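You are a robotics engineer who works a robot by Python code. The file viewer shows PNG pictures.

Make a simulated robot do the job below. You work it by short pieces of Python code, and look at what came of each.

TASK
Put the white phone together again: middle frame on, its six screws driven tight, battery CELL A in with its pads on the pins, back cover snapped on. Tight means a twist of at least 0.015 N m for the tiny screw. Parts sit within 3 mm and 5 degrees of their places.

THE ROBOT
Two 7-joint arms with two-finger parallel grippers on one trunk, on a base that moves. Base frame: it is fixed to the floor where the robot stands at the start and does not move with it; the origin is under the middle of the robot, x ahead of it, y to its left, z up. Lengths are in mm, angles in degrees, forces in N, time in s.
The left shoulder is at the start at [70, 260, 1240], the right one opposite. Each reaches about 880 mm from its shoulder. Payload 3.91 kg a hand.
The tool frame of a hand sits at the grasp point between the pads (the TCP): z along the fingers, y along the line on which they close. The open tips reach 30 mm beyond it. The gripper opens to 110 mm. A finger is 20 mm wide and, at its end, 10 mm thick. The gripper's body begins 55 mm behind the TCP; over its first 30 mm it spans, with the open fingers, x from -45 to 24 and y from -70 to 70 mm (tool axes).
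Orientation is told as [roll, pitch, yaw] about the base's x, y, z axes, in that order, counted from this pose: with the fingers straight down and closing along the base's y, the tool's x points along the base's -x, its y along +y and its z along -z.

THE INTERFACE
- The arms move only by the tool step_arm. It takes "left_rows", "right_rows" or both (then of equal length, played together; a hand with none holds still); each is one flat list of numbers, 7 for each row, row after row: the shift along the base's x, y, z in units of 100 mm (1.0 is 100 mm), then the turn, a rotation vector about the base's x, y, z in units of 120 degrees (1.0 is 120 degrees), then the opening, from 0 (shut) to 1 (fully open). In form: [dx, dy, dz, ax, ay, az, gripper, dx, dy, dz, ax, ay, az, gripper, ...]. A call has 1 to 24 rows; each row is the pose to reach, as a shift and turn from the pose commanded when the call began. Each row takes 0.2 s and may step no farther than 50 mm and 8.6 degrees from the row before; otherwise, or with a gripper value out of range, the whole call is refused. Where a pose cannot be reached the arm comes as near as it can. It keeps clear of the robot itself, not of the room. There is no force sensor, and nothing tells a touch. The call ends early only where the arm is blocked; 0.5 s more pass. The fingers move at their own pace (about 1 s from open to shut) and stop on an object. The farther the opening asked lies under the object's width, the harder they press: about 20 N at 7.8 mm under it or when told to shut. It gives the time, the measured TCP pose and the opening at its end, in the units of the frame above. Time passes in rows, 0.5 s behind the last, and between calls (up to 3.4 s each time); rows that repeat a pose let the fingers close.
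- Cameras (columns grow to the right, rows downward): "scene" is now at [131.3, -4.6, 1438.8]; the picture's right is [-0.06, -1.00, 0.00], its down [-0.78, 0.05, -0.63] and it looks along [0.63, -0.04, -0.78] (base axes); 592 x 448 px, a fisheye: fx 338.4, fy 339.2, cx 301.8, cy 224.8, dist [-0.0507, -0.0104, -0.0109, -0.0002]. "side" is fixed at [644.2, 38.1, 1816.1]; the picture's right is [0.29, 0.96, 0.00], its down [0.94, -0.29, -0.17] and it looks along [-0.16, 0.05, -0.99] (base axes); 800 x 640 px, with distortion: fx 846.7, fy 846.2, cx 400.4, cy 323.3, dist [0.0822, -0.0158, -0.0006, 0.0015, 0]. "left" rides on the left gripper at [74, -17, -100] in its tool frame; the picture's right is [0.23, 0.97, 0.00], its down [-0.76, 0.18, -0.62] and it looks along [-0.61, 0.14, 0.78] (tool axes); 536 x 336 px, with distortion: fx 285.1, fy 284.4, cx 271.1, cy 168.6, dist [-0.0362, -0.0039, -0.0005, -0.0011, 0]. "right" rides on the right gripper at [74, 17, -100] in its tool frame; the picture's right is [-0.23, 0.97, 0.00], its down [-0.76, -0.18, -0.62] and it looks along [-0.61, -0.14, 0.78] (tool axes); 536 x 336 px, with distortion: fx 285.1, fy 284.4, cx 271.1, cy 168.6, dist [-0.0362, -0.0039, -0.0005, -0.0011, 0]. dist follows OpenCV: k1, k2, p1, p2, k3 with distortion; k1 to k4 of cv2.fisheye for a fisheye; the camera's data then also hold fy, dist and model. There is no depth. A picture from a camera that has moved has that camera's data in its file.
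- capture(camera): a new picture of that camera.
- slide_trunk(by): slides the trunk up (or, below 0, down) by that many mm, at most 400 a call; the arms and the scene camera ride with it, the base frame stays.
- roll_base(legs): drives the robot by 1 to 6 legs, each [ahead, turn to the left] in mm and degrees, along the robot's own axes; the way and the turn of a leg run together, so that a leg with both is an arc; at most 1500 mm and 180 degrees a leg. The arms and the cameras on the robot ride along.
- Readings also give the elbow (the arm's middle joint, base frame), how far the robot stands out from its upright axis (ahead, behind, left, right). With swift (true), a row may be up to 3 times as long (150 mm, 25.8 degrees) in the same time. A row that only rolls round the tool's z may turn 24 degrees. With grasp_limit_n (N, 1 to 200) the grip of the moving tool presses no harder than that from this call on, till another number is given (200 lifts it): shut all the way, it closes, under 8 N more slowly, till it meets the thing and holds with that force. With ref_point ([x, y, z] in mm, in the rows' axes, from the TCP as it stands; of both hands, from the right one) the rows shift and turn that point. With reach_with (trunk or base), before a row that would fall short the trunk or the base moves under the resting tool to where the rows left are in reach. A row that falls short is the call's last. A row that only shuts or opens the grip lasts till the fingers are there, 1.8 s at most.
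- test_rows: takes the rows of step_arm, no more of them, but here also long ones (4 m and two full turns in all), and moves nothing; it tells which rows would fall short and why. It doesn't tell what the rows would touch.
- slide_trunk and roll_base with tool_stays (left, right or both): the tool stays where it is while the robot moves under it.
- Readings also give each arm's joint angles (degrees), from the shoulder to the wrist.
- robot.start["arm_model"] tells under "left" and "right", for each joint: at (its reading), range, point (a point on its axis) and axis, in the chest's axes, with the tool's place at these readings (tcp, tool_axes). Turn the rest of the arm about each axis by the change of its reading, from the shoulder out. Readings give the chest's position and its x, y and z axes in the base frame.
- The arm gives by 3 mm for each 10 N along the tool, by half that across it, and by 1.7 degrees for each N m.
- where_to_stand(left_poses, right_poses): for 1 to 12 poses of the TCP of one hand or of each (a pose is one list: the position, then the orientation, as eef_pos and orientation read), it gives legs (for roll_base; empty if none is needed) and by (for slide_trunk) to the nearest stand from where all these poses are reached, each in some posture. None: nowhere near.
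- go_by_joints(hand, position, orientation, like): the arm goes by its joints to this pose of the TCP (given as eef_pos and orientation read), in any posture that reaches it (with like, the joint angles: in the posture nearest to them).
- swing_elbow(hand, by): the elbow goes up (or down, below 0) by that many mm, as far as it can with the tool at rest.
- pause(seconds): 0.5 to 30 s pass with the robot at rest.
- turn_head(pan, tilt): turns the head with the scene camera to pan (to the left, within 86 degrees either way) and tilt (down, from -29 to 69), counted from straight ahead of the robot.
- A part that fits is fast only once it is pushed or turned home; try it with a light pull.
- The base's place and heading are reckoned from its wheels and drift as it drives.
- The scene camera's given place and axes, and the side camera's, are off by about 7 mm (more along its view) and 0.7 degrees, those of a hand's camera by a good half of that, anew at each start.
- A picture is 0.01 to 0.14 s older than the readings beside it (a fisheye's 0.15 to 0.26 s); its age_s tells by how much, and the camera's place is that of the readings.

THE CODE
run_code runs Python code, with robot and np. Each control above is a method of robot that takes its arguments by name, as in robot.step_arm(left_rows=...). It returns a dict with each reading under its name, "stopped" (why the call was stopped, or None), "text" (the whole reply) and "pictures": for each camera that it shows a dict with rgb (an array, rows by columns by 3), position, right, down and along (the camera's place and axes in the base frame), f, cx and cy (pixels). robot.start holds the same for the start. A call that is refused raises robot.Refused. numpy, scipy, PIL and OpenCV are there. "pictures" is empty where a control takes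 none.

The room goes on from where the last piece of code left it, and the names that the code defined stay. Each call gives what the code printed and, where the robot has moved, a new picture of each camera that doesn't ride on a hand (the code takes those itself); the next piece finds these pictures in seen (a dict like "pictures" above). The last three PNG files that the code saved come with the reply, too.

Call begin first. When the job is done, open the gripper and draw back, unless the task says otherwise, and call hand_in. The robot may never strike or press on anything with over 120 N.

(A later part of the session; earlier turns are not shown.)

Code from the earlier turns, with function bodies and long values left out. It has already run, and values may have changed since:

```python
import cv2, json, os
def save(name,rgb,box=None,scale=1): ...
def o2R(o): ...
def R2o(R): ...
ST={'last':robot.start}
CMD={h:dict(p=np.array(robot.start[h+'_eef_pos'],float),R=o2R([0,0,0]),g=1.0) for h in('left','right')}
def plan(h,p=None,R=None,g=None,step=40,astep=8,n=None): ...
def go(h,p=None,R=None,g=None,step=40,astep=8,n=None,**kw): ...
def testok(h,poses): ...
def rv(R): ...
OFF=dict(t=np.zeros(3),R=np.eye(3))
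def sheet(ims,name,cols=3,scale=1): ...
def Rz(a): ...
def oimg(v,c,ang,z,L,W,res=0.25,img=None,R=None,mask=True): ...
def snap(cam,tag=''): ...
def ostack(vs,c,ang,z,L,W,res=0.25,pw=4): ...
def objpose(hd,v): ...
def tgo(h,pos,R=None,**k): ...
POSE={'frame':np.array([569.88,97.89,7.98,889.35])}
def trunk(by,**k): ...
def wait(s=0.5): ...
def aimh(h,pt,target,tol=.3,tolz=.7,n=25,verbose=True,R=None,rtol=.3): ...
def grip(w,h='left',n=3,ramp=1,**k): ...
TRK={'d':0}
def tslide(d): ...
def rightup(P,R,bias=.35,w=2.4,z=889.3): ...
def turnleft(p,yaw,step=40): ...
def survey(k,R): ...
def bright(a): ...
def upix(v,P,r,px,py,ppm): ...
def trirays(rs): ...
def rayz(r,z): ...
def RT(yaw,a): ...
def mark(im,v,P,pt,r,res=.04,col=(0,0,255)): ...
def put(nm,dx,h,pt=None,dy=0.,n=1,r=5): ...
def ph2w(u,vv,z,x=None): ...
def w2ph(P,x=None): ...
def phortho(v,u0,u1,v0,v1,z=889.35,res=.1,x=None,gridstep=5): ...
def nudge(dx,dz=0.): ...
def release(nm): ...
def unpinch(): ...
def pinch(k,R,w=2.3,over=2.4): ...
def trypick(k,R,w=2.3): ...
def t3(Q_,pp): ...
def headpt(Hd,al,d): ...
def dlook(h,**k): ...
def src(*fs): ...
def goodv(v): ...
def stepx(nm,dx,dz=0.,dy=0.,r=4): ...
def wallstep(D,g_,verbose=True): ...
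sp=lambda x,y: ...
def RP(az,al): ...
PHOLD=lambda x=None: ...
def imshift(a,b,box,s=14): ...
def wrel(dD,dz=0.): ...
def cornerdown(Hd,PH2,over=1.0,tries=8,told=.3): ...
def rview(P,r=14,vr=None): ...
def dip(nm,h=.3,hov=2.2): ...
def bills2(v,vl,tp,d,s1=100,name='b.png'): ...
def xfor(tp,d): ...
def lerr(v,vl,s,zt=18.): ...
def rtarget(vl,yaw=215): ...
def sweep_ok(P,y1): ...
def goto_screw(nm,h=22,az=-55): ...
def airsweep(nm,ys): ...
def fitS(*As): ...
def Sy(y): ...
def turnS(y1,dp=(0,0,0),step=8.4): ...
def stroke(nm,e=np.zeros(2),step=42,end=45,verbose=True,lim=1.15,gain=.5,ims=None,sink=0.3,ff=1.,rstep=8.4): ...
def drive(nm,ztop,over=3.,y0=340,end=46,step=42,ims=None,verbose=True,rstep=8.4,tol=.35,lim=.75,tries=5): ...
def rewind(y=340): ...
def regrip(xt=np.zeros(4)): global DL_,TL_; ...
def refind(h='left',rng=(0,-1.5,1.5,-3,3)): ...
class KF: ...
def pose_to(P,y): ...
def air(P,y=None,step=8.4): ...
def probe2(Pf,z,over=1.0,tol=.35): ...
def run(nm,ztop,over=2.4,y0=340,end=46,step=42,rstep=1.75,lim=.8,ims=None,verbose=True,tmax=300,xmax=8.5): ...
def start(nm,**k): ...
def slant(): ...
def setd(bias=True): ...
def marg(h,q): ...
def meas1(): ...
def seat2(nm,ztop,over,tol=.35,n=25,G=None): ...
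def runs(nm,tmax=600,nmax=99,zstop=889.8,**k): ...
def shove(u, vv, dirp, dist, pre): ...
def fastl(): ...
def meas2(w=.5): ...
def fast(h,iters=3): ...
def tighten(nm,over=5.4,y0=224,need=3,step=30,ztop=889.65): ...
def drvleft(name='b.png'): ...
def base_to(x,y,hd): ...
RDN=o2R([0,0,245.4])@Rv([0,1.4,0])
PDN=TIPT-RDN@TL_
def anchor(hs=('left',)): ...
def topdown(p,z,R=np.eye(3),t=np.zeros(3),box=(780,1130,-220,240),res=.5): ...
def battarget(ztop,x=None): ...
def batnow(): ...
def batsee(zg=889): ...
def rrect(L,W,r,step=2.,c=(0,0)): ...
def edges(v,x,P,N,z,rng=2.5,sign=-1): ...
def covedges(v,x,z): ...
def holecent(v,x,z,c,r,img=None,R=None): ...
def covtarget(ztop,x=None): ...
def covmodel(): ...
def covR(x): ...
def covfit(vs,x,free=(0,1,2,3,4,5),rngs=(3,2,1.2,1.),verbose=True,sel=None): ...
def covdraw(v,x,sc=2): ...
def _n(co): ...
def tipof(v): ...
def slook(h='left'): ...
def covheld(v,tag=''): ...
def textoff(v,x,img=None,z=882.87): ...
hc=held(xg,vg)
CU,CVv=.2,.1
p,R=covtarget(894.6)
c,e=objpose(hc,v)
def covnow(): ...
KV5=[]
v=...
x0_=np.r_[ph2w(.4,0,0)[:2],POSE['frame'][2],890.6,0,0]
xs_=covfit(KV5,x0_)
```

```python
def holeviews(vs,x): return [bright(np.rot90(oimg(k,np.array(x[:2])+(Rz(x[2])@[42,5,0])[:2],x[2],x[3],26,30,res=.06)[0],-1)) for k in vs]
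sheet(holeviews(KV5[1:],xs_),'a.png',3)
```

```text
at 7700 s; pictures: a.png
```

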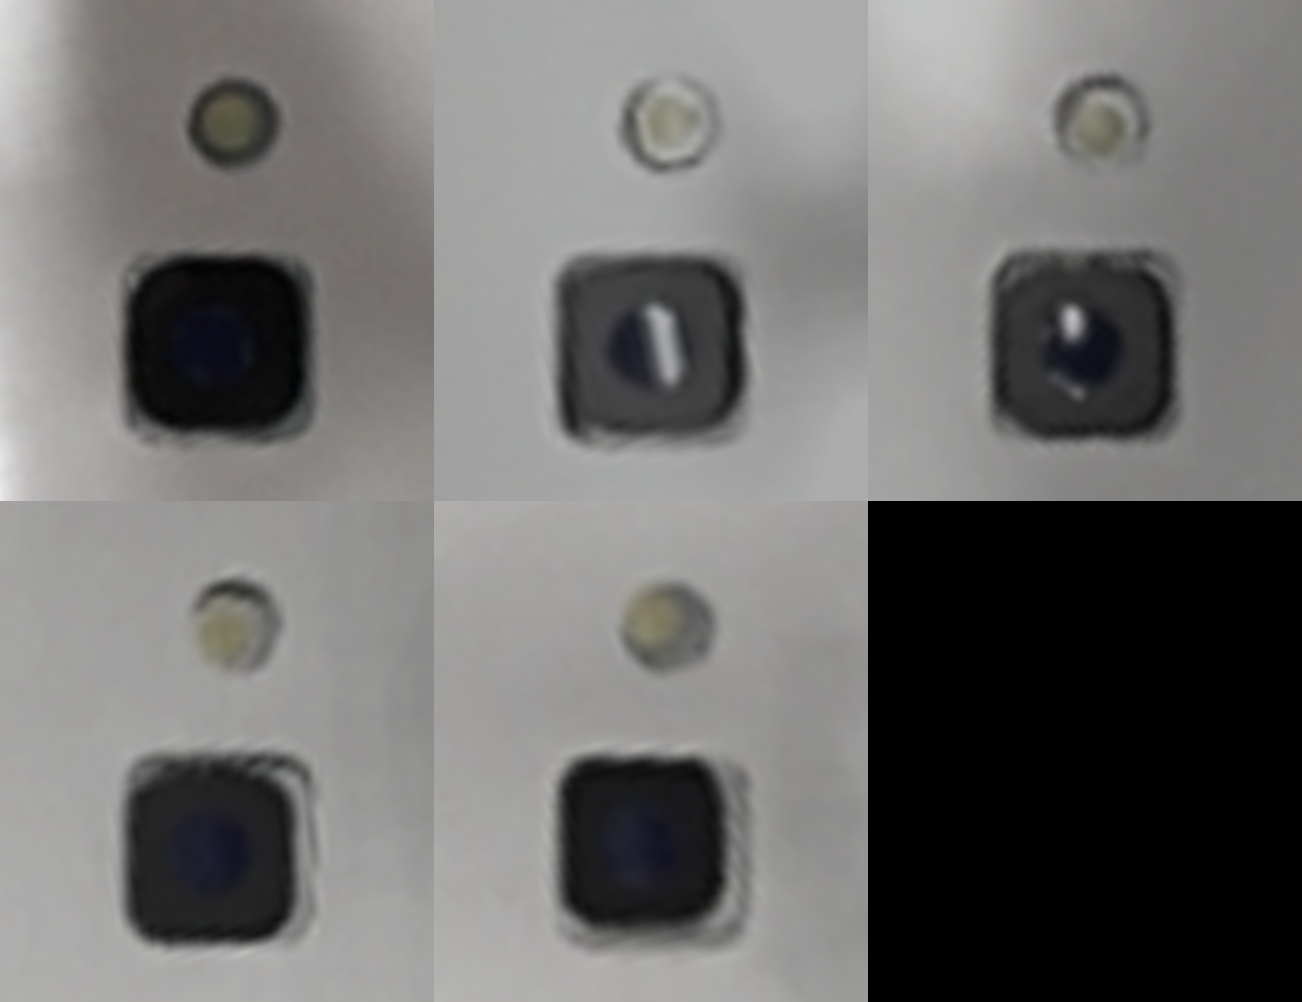

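```python
def presscov(u,vv,w=30,depth=8,yaw=None,dz=1.6):
    Rp=o2R([0,0,180+xs_[2] if yaw is None else yaw]); c=np.array(xs_[:2])+(Rz(xs_[2])@[u,vv,0])[:2]
    if abs(ST['last']['left_width']-w)>2: grip(w,'left',n=5,grasp_limit_n=200)
    tgo('left',np.r_[c,CMD['left']['p'][2]],Rp)
    v,t=aimh('left',[0,0,28.95],[c[0],c[1],893.3],R=Rp,tol=.9,tolz=.9,n=8,rtol=.25,verbose=False)
    z0=t[2]; tslide(-(z0-890.8)); out=[]
    for i in range(int(round(depth/dz))+1):
        if i: tslide(-dz)
        wait(.5); v=dlook('left'); out.append(np.r_[z0+TRK['d'],tipof(v)])
    wait(.8); print(np.array(out)[:,[0,3]].T.round(2),'moved',(out[-1]-out[0])[1:3])
    tslide(-TRK['d']*.6); tslide(-TRK['d']); go('left',CMD['left']['p']+[0,0,7],step=4); return v
tgo('left',ph2w(0,0,932),[0,0,176.6])
v=presscov(0,0); save('a.png',v['rgb'],(150,0,420,230),4)
grip(100,'left',n=4); KV6=[]
for (u,vv),yaw in [((-30,0),176.6),((10,0),176.6),((45,0),176.6),((30,0),130),((0,0),90),((0,0),266)]:
    if yaw==266: tgo('left',ph2w(0,0,935),[0,0,180])
    tgo('left',ph2w(u,vv,930),[0,0,yaw],g=1); wait(.8); v=dlook('left'); KV6.append(v)
xs6=covfit(KV6,xs_); sheet(holeviews(KV6[1:],xs6),'b.png',3)
```

```text
[[890.8  889.2  887.6  886.   884.4  882.8 ]
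 [891.16 891.09 891.01 890.95 890.87 890.85]] moved [0.04 0.18]
cover [574.84 103.24  -3.3  890.89  -0.23  -0.  ] n 562 inl 446
at 7744 s; pictures: scene, side, a.png, b.png
```

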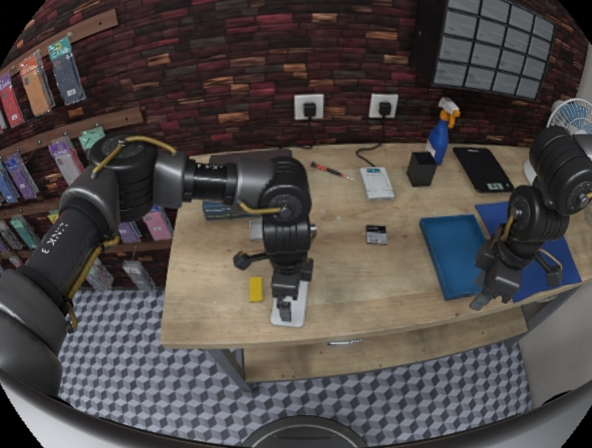

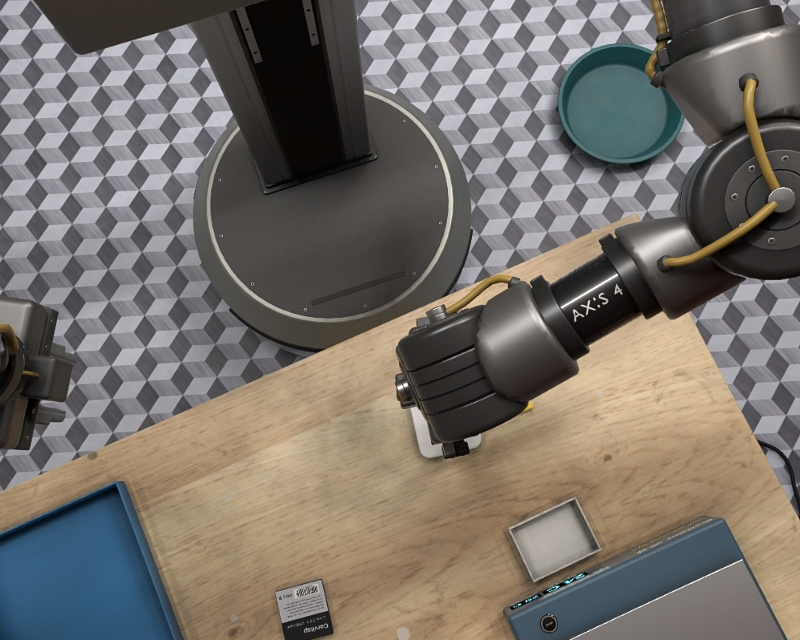

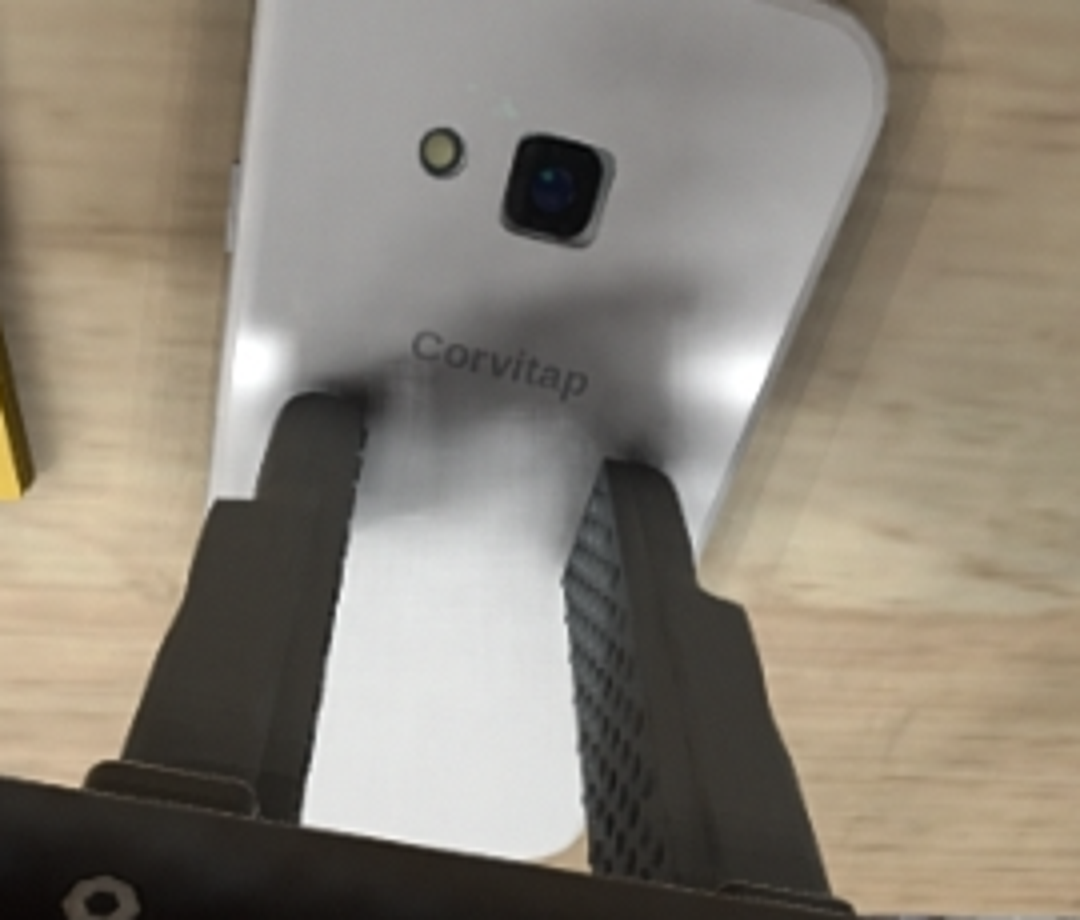

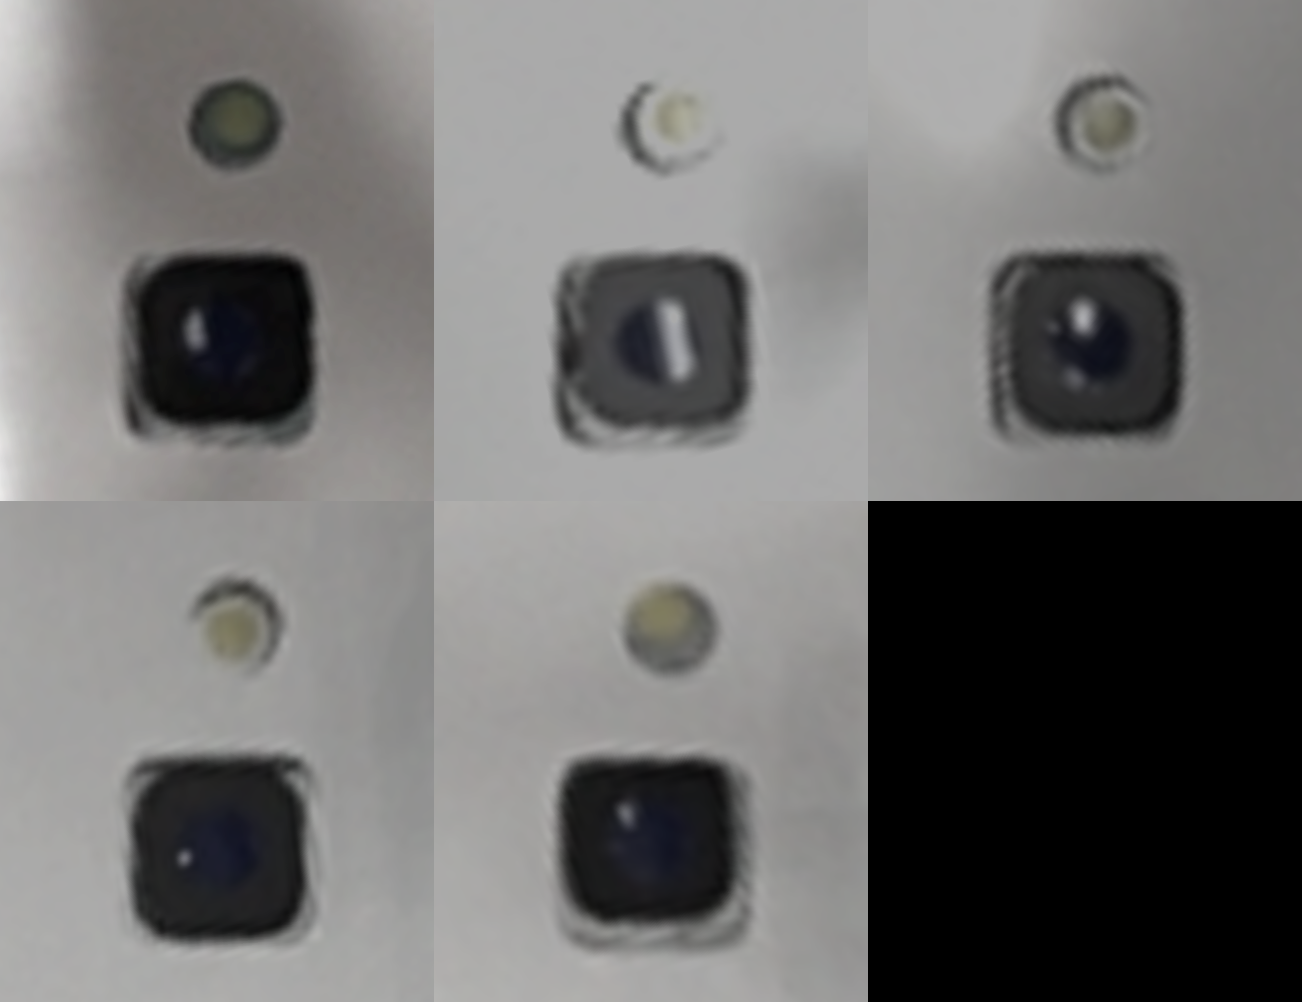

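```python
def flashpos(vs,x,z=890.0):
    o=[]
    for k in vs:
        im=oimg(k,np.array(x[:2])+(Rz(x[2])@[43.2,12.6,0])[:2],x[2],z,7,7,res=.05)[0].astype(np.float32); y_=cv2.GaussianBlur((im[...,0]+im[...,1])/2-im[...,2],(0,0),3)
        bg=np.median(np.r_[y_[0],y_[-1],y_[:,0],y_[:,-1]]); w=np.clip(y_-(bg+.4*(y_.max()-bg)),0,None); rr,cc=np.indices(w.shape)
        o.append([3.5-(w*rr).sum()/w.sum()*.05,3.5-(w*cc).sum()/w.sum()*.05])
    return np.array(o)
def survey(x0):
    if ST['last']['left_width']<90: grip(100,'left',n=4)
    K=[];xx=np.r_[x0[:3],0]
    for (u,vv),yaw in [((-30,0),0),((10,0),0),((45,0),0),((30,0),-46.6),((0,0),-86.6)]:
        tgo('left',ph2w(u,vv,931,xx),[0,0,180+x0[2]+yaw],g=1); wait(.8); K.append(dlook('left'))
    x=covfit(K,x0); f=flashpos(K[1:],x); print('flash in hole',f.mean(0),f.ravel()); return K,x
print(flashpos(KV5[1:5],xs_).mean(0),flashpos(KV5[1:5],xs_).ravel()); print(flashpos(KV6[1:5],xs6).mean(0),flashpos(KV6[1:5],xs6).ravel())
xs_=xs6; tgo('left',ph2w(0,0,932),[0,0,176.6])
presscov(50,0,w=40,depth=9,dz=2.25); presscov(-50,0,w=40,depth=9,dz=2.25)
KV7,xs7=survey(xs_); sheet(holeviews(KV7[1:],xs7),'b.png',3)
```

```text
[-0.68  0.06] [-0.65  0.22 -0.8   0.12 -0.59 -0.02 -0.67 -0.09]
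[-0.14  0.26] [-0.07  0.32 -0.23  0.39 -0.09  0.16 -0.16  0.16]
[[890.8  888.55 886.3  884.05 881.8 ]
 [891.21 891.02 890.91 890.83 890.74]] moved [ 0.06 -0.27]
[[890.8  888.55 886.3  884.05 881.8 ]
 [891.04 890.93 890.83 890.7  890.6 ]] moved [ 0.14 -0.44]
cover [575.07 102.45  -3.35 890.91   0.2    0.04] n 462 inl 382
flash in hole [-0.19  0.34] [-0.23  0.48 -0.3   0.43 -0.05  0.22 -0.18  0.24]
at 7791 s; pictures: scene, side, b.png
```

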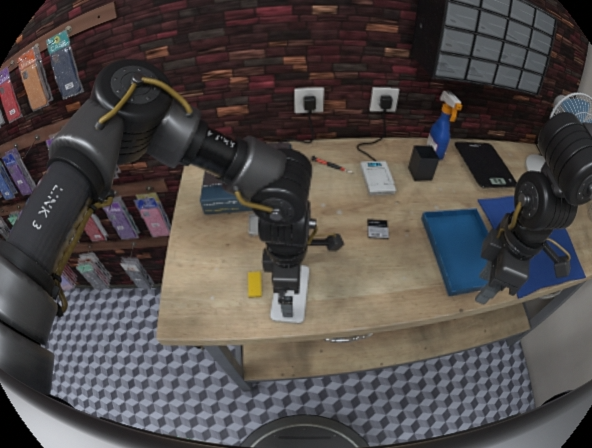

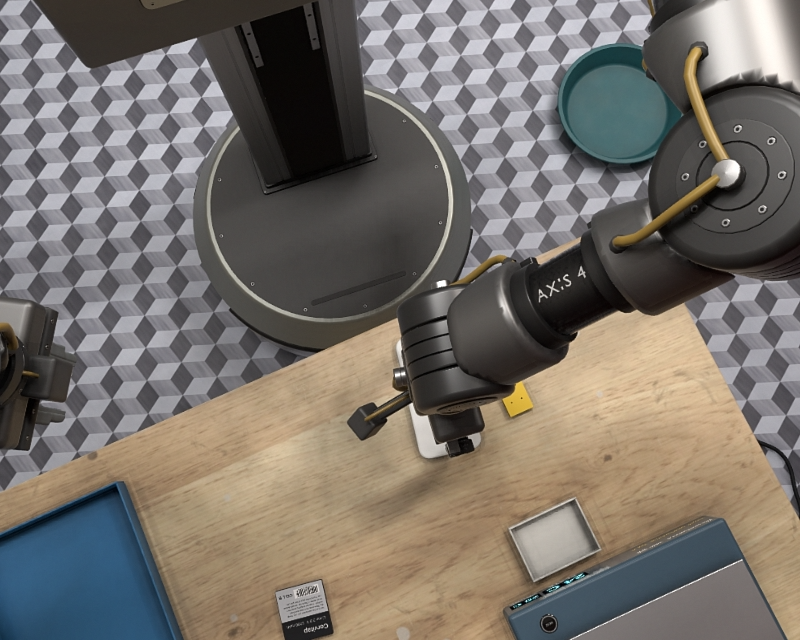

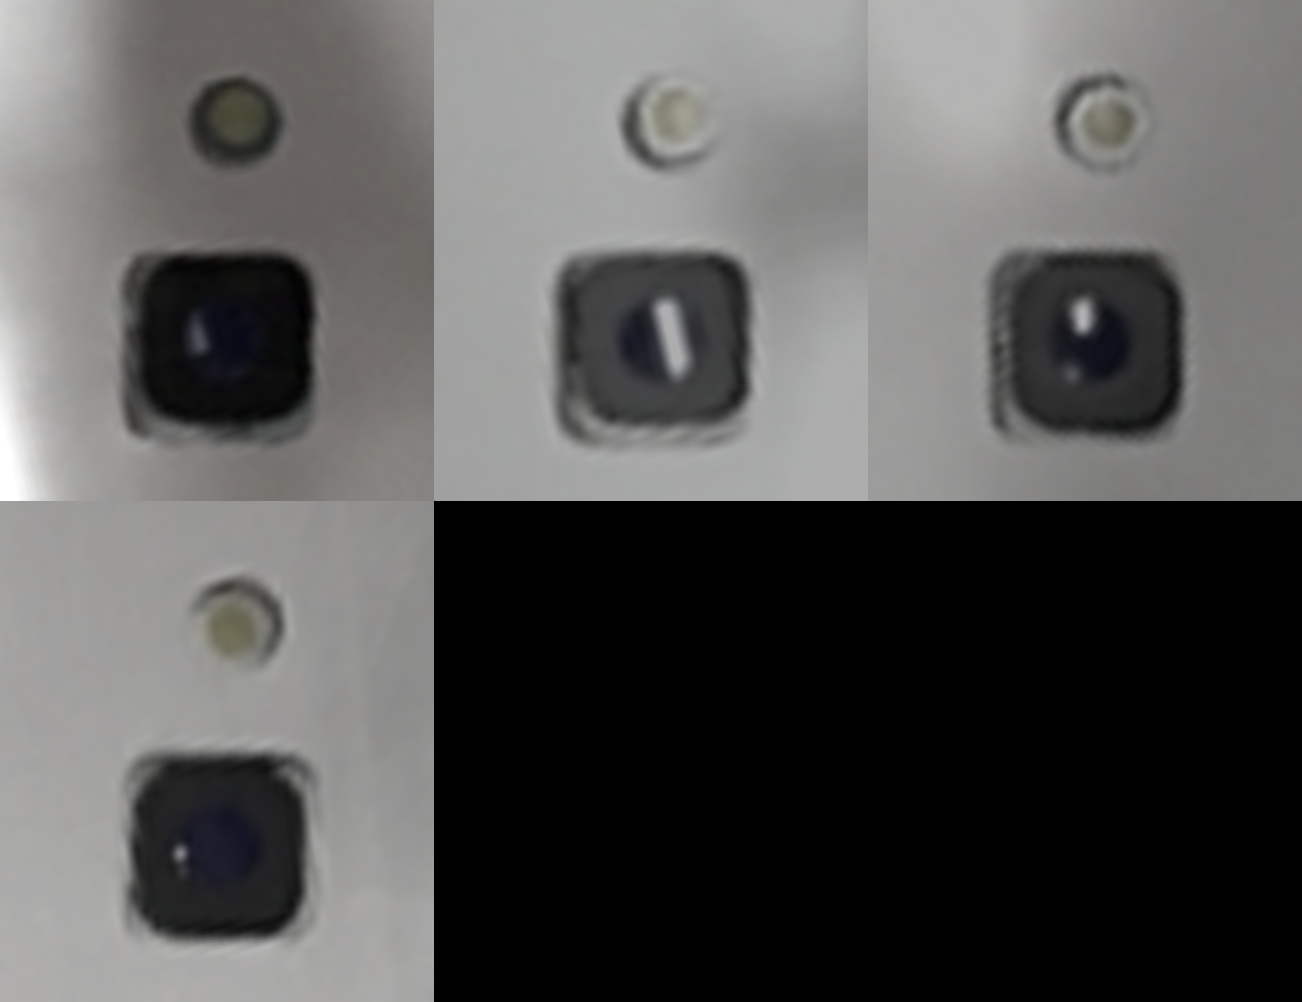

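```python
xs_=xs7; Rp=o2R([0,0,180+xs_[2]]); c=np.array(xs_[:2])+(Rz(xs_[2])@[-3,-.35,0])[:2]*[1,1]
tgo('left',np.r_[c,930],Rp,g=76/110); grip(76,'left',n=3)
c=np.array(xs_[:2])+(Rz(xs_[2])@[-3,0,0])[:2]
v,t=aimh('left',[0,.35,28.95],[c[0],c[1],890.0],R=Rp,tol=.4,tolz=.15,n=25,rtol=.2)
print(grip(72,'left',n=2,grasp_limit_n=5)); wait(.6); v=dlook('left'); print(tipof(v),R2o(v['R']))
```

```text
aim left 25 [571.91 102.69 890.61] err [ 0.16 -0.06 -0.61] [-0.03 -0.05  0.19]
73.0
[572.24 102.73 890.26] [ -0.04  -0.08 176.46]
at 7824 s; pictures: scene, side
```

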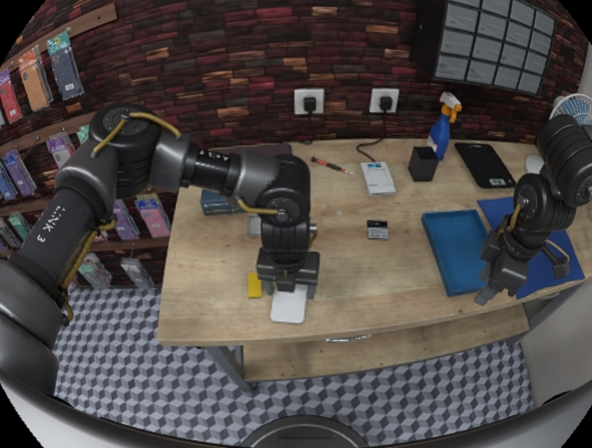

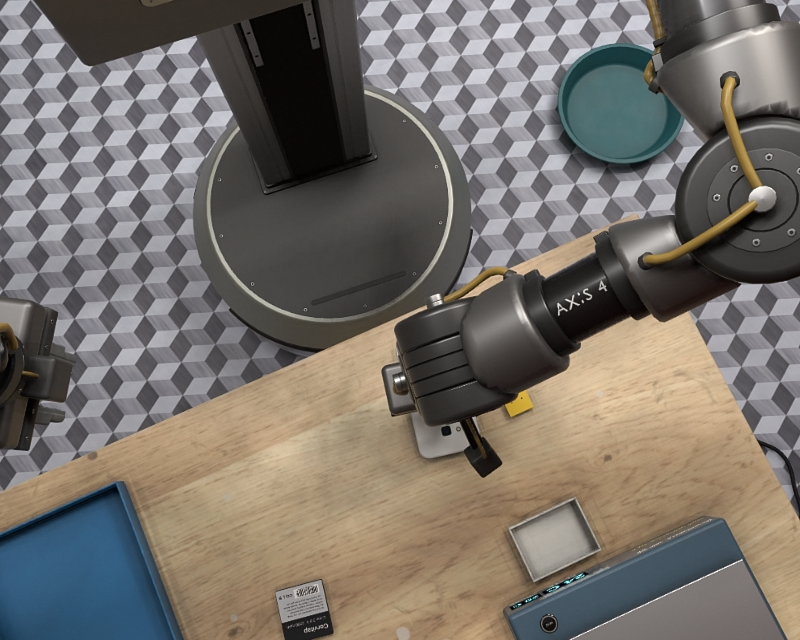

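```python
tslide(-.35); wait(.6); v=dlook('left'); print(tipof(v))
print(grip(64,'left',n=8,grasp_limit_n=5)); wait(.5); va=dlook('left'); print(tipof(va),ST['last']['left_width'])
if tipof(va)[2]>889.6:
    tslide(3); wait(.6); vb=dlook('left'); print(tipof(vb),ST['last']['left_width'])
    save('a.png',np.hstack([va['rgb'][0:130,170:390],vb['rgb'][0:130,170:390]]),None,4)
    xa=covfit([va],xs_,free=(0,1,2)); xb_=covfit([vb],xa+[0,0,0,tipof(vb)[2]-tipof(va)[2],0,0],free=(0,1,2,3))
    print(flashpos([va],xa),flashpos([vb],xb_,890+xb_[3]-xa[3]))
```

```text
[571.9  102.03 890.21]
63.9
[572.04 102.88 891.05] 63.9
[572.13 102.76 893.02] 63.5
cover [574.6  102.34  -3.59 890.91   0.2    0.04] n 59 inl 51
cover [574.63 102.41  -3.6  891.16   0.2    0.04] n 59 inl 52
[[-0.09  0.39]] [[-0.15  0.23]]
at 7830 s; pictures: scene, side, a.png
```

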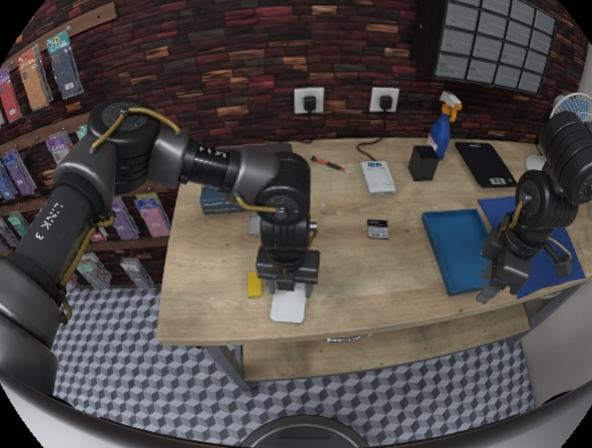

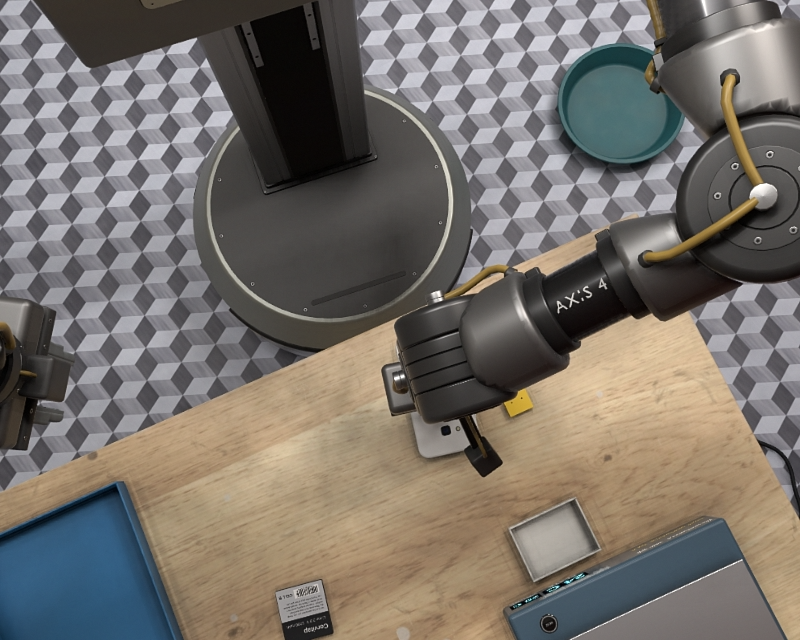

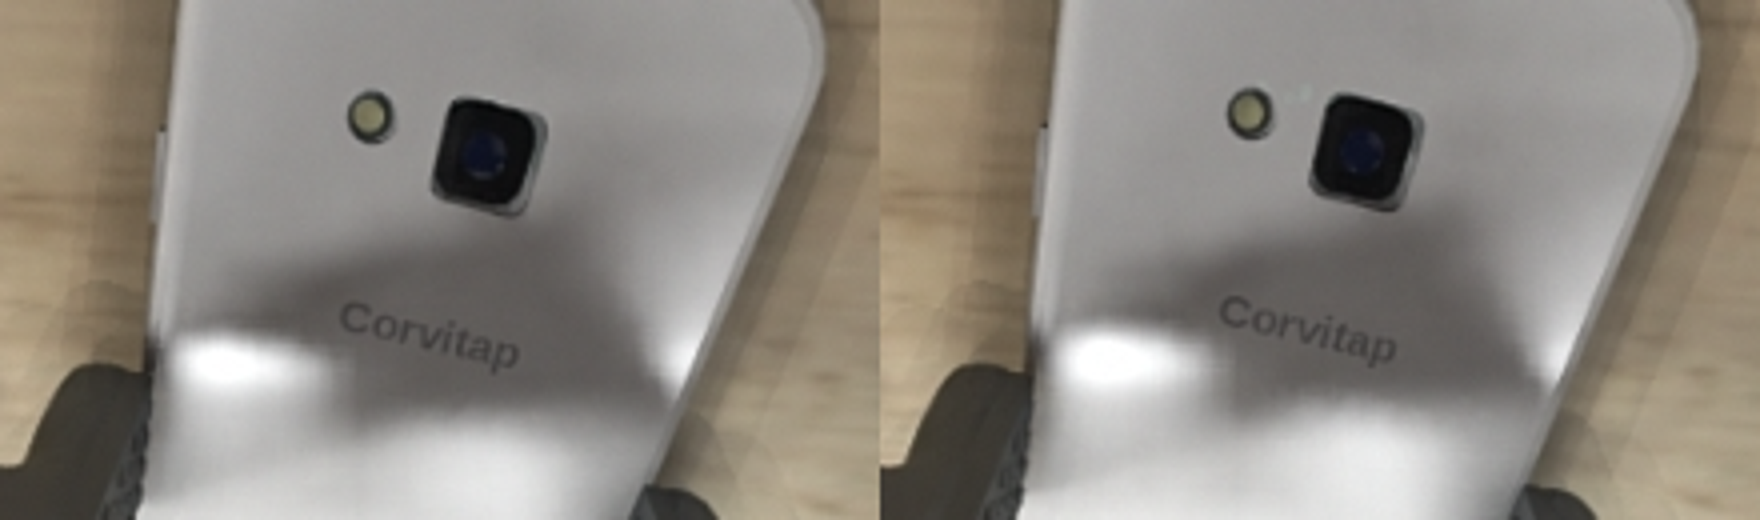

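```python
tslide(-TRK['d']) if TRK['d']<0 else None
go('left',CMD['left']['p']+[0,0,5]); tslide(-TRK['d']); grip(92,'left',n=4,grasp_limit_n=200); wait(.5); v=dlook('left'); xs_=covfit([v],xa,free=(0,1,2))
Rp=o2R([0,0,180+xs_[2]]); c=np.array(xs_[:2])+(Rz(xs_[2])@[-3,-9.5,0])[:2]
v,t=aimh('left',[0,.35,28.95],[c[0],c[1],889.95],R=Rp,tol=.9,tolz=.2,n=25,rtol=.25)
wait(1); v=dlook('left'); print(tipof(v),R2o(v['R']))
if 889.7<tipof(v)[2]<890.3:
    xa=covfit([v],xs_,free=(0,1,2)); print(flashpos([v],xa))
    for w in (87,81):
        print(grip(w,'left',n=2,ramp=6,grasp_limit_n=3)); wait(.5); vb=dlook('left'); print(tipof(vb)); xa=covfit([vb],xa,free=(0,1,2),rngs=(4,3,2,1.2,1)); print(flashpos([vb],xa))
    save('a.png',np.hstack([v['rgb'][0:160,150:370],vb['rgb'][0:160,150:370]]),None,4)
```

```text
cover [574.6  102.43  -3.68 890.91   0.2    0.04] n 96 inl 83
aim left 7 [570.34  93.67 890.09] err [ 0.66 -0.53 -0.14] [-0.03  0.04 -0.19]
[570.36  93.96 890.1 ] [ -0.03   0.03 176.5 ]
cover [574.64 102.39  -3.67 890.91   0.2    0.04] n 84 inl 73
[[-0.23  0.4 ]]
87.2
[570.65  93.96 890.21]
cover [574.5  101.7   -3.78 890.91   0.2    0.04] n 81 inl 69
[[-0.15  0.33]]
81.4
[570.31  94.47 889.67]
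cover [574.35  99.16  -3.83 890.91   0.2    0.04] n 80 inl 71
[[-0.09  0.37]]
at 7849 s; pictures: scene, side, a.png
```

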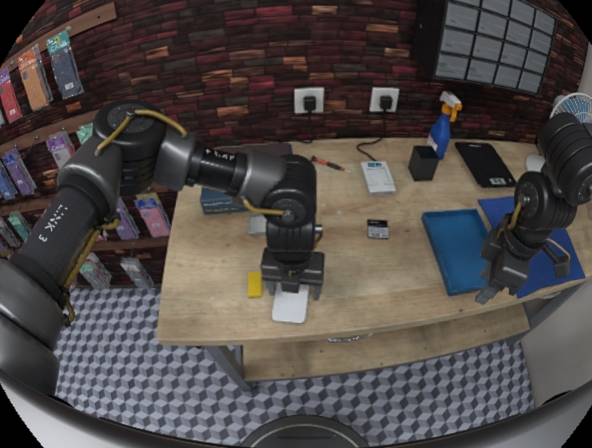

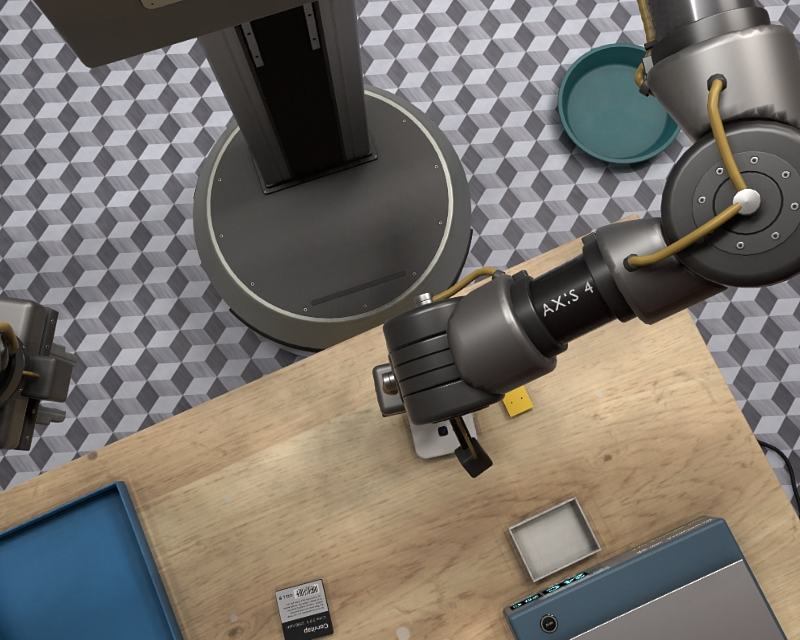

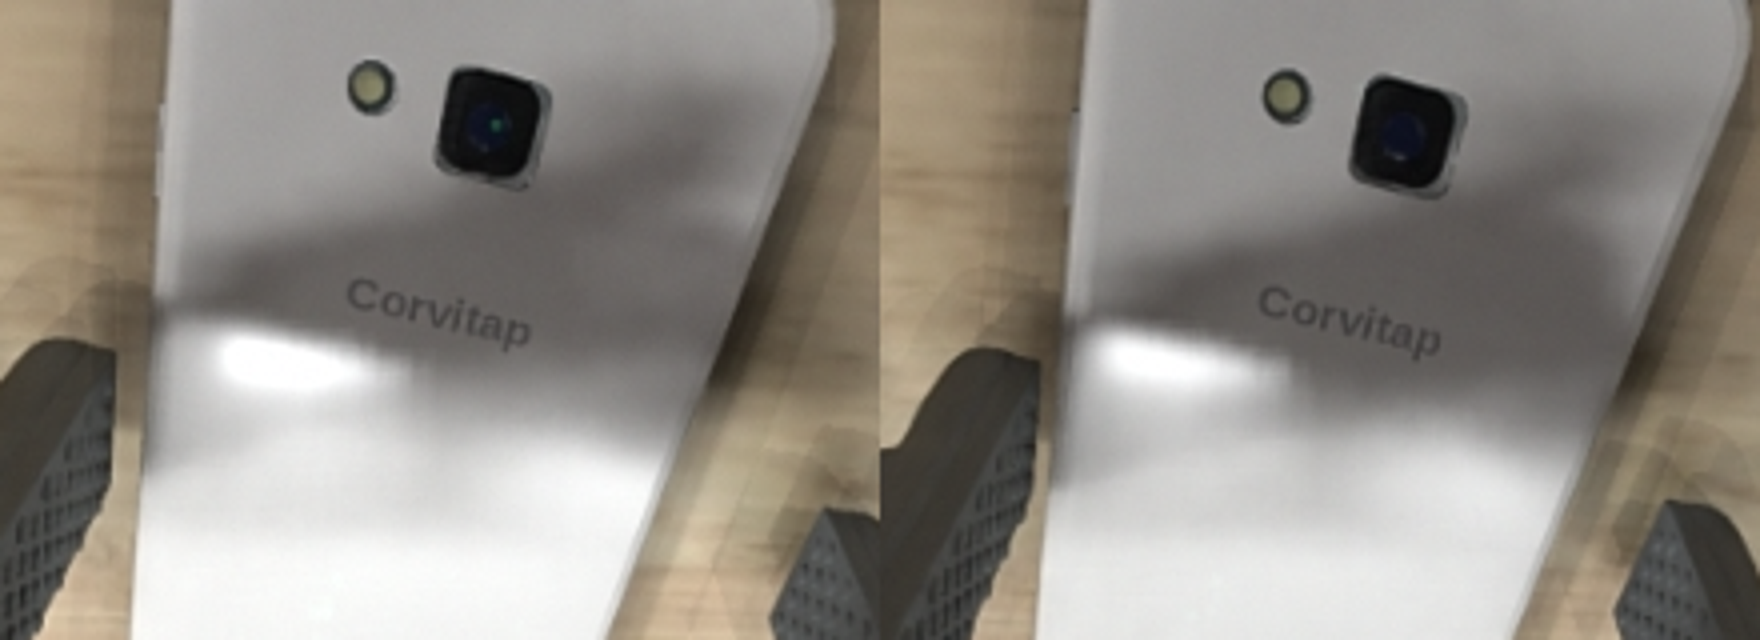

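```python
grip(100,'left',n=3,grasp_limit_n=200); go('left',CMD['left']['p']+[0,0,14],step=5)
KV8,xs8=survey(xa); POSE['frame']=np.r_[xs8[:2]-(Rz(xs8[2])@[.2,0,0])[:2],xs8[2],889.35]
save('a.png',np.rot90(ostack(KV8,xs8[:2],xs8[2],890.8,150,84,res=.12),-1)); save('b.png',KV8[4]['rgb'],None,2)
print(tgo('left',(560,120,1000),[0,0,150]),tgo('left',(545,260,1080),[0,0,188]))
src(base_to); print(PDN,R2o(RDN),ST['last']['robot x, y, heading'],ST['last']['chest position'],CMD['right']['p'])
```

```text
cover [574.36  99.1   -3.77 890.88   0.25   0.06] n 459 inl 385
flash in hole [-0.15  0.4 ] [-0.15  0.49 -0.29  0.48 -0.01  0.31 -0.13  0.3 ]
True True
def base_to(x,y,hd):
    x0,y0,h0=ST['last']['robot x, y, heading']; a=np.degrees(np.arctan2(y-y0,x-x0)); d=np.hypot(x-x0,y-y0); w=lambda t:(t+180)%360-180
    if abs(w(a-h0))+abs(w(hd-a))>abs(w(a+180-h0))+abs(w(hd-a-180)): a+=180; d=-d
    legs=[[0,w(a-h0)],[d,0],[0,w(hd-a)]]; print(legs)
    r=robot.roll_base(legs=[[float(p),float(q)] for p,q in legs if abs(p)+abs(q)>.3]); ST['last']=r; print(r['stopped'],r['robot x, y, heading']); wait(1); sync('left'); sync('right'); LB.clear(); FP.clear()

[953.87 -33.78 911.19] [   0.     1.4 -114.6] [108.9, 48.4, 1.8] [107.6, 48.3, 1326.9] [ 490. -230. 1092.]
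at 7865 s; pictures: scene, side, a.png, b.png
```

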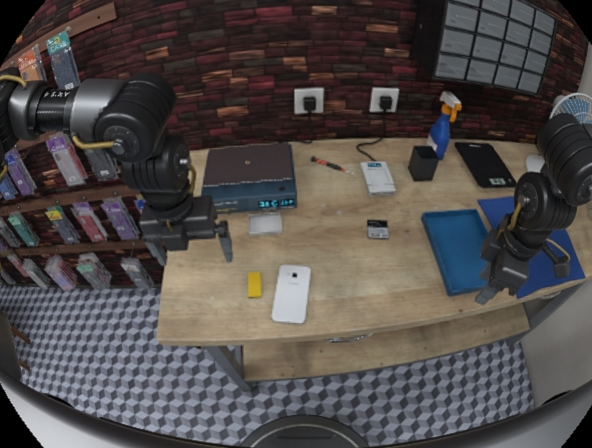

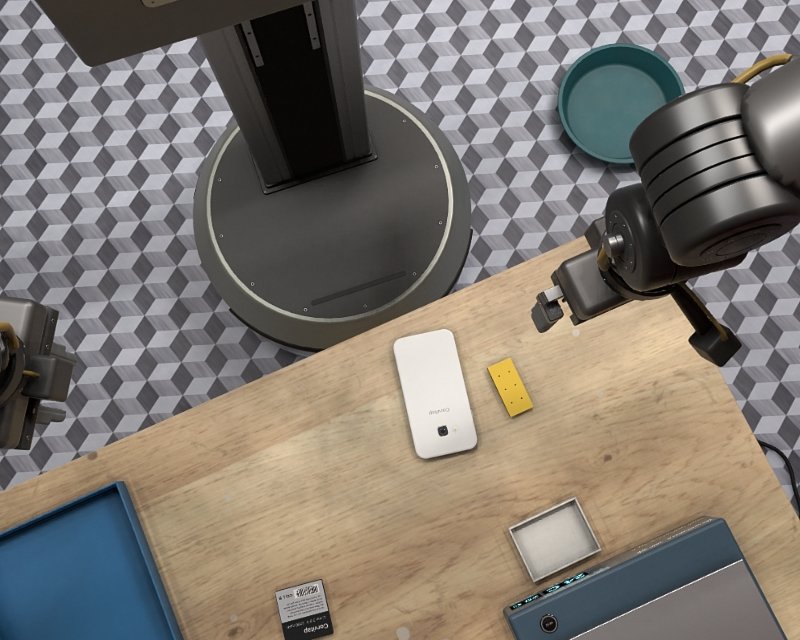

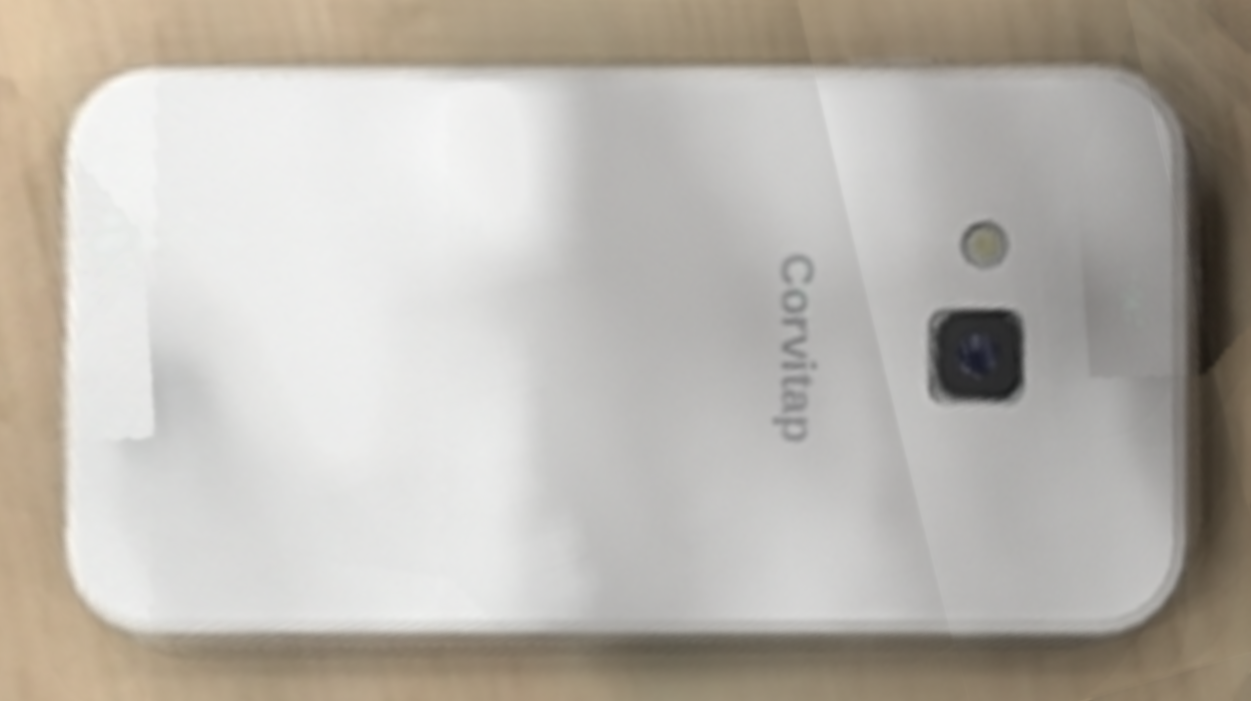

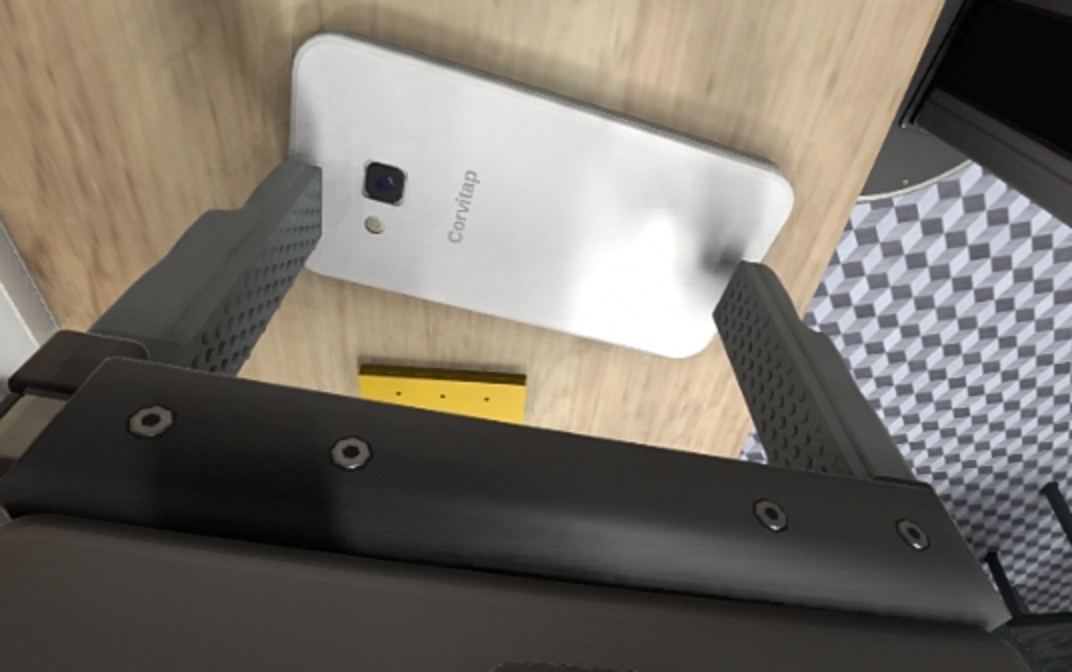

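```python
print(OFF['t'],rv(OFF['R']))
print(tgo('right',(483,-140,1092)),tgo('left',(545,290,1080),[0,0,188],g=40/110))
trunk(20)
base_to(205,-3.7,-56.3); print(ST['last']['text'][:900])
```

```text
[ 6.   -1.24 -0.16] [0.   0.   0.87]
True True
[[0, np.float64(-30.264051845400644)], [np.float64(109.3143174520154), 0], [0, np.float64(-27.83594815459935)]]
None [203.0, -7.9, -58.0]
time: 7874.5
left_eef_pos: [623.0, -264.9, 1098.1]
left_orientation: [0.1, 0.1, 127.2]
left_width: 39.7
left_joint angles: [109.1, 32.2, -114.4, 123.6, -69.5, 5.9, 4.2]
left_elbow: [781.9, -108.2, 1443.0]
right_eef_pos: [219.7, -422.9, 1114.7]
right_orientation: [-0.1, -0.3, 6.0]
right_width: 38.5
right_joint angles: [113.9, 29.6, -114.1, 141.5, -66.6, 3.8, 134.4]
right_elbow: [50.7, -557.7, 1471.7]
trunk travel left (down, up): [-855.0, 85.0]
robot x, y, heading: [203.0, -7.9, -58.0]
stands out: [541.0, 284.0, 513.0, 498.0]
chest position: [201.1, -7.2, 1344.2]
chest axes: [[0.5288, -0.8488, -0.0002], [0.8488, 0.5288, 0.0001], [0.0, -0.0002, 1.0]]
head pan, tilt: [0.0, 51.0]
at 7874 s; pictures: scene, side
```

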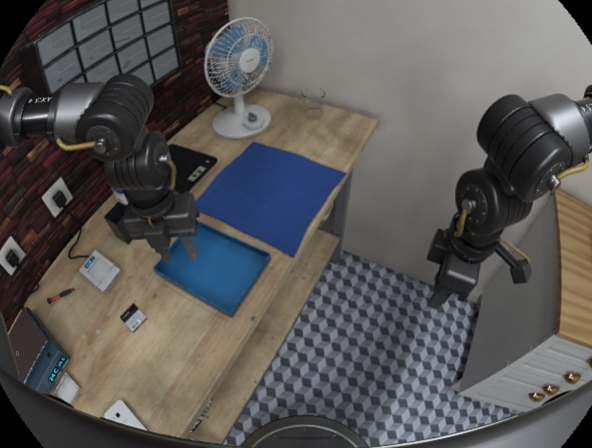

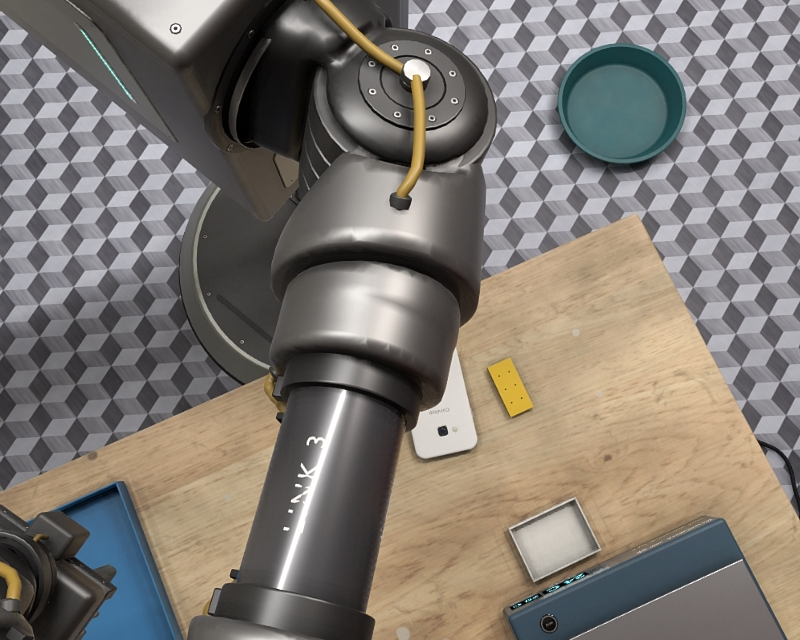

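```python
print(tgo('left',(650,-280,1080),[0,0,180]),tgo('left',(660,-260,1080),[0,0,235]),tgo('left',(720,-100,1060)))
wait(1); vs_a=anchor(('left',))
print(tgo('left',(825,-30,1045),[0,0,245.4])); wait(1); vs_a=anchor(('left',))
Rd=o2R([0,0,245.4])
for p in [(973,5,1000),(973,5,912),(976,50,912)]: print(p,testok('left',plan('left',p,Rd))[:200])
robot.turn_head(pan=50,tilt=45); sc=snap('scene'); save('a.png',sc['rgb'],None,2)
```

```text
True True True
loc 3328 p [ 723.29  -78.79 1061.35] o [   0.2    -0.2  -123.12] n 225 / 273 sd [0.2  0.25 0.21] vs read [ 2.91 20.66  0.78]
OFF 2.782192925279139 [ 6.04 -4.48  0.62]
True
loc 3329 p [ 826.32  -31.26 1045.4 ] o [  -0.17    0.07 -114.51] n 131 / 167 sd [0.15 0.42 0.47] vs read [0.13 0.04 0.23]
OFF 2.802664772025554 [ 6.15 -4.73  0.85]
(973, 5, 1000) every row is in reach
(973, 5, 912) every row is in reach
(976, 50, 912) every row is in reach
at 7884 s; pictures: scene, side, a.png
```

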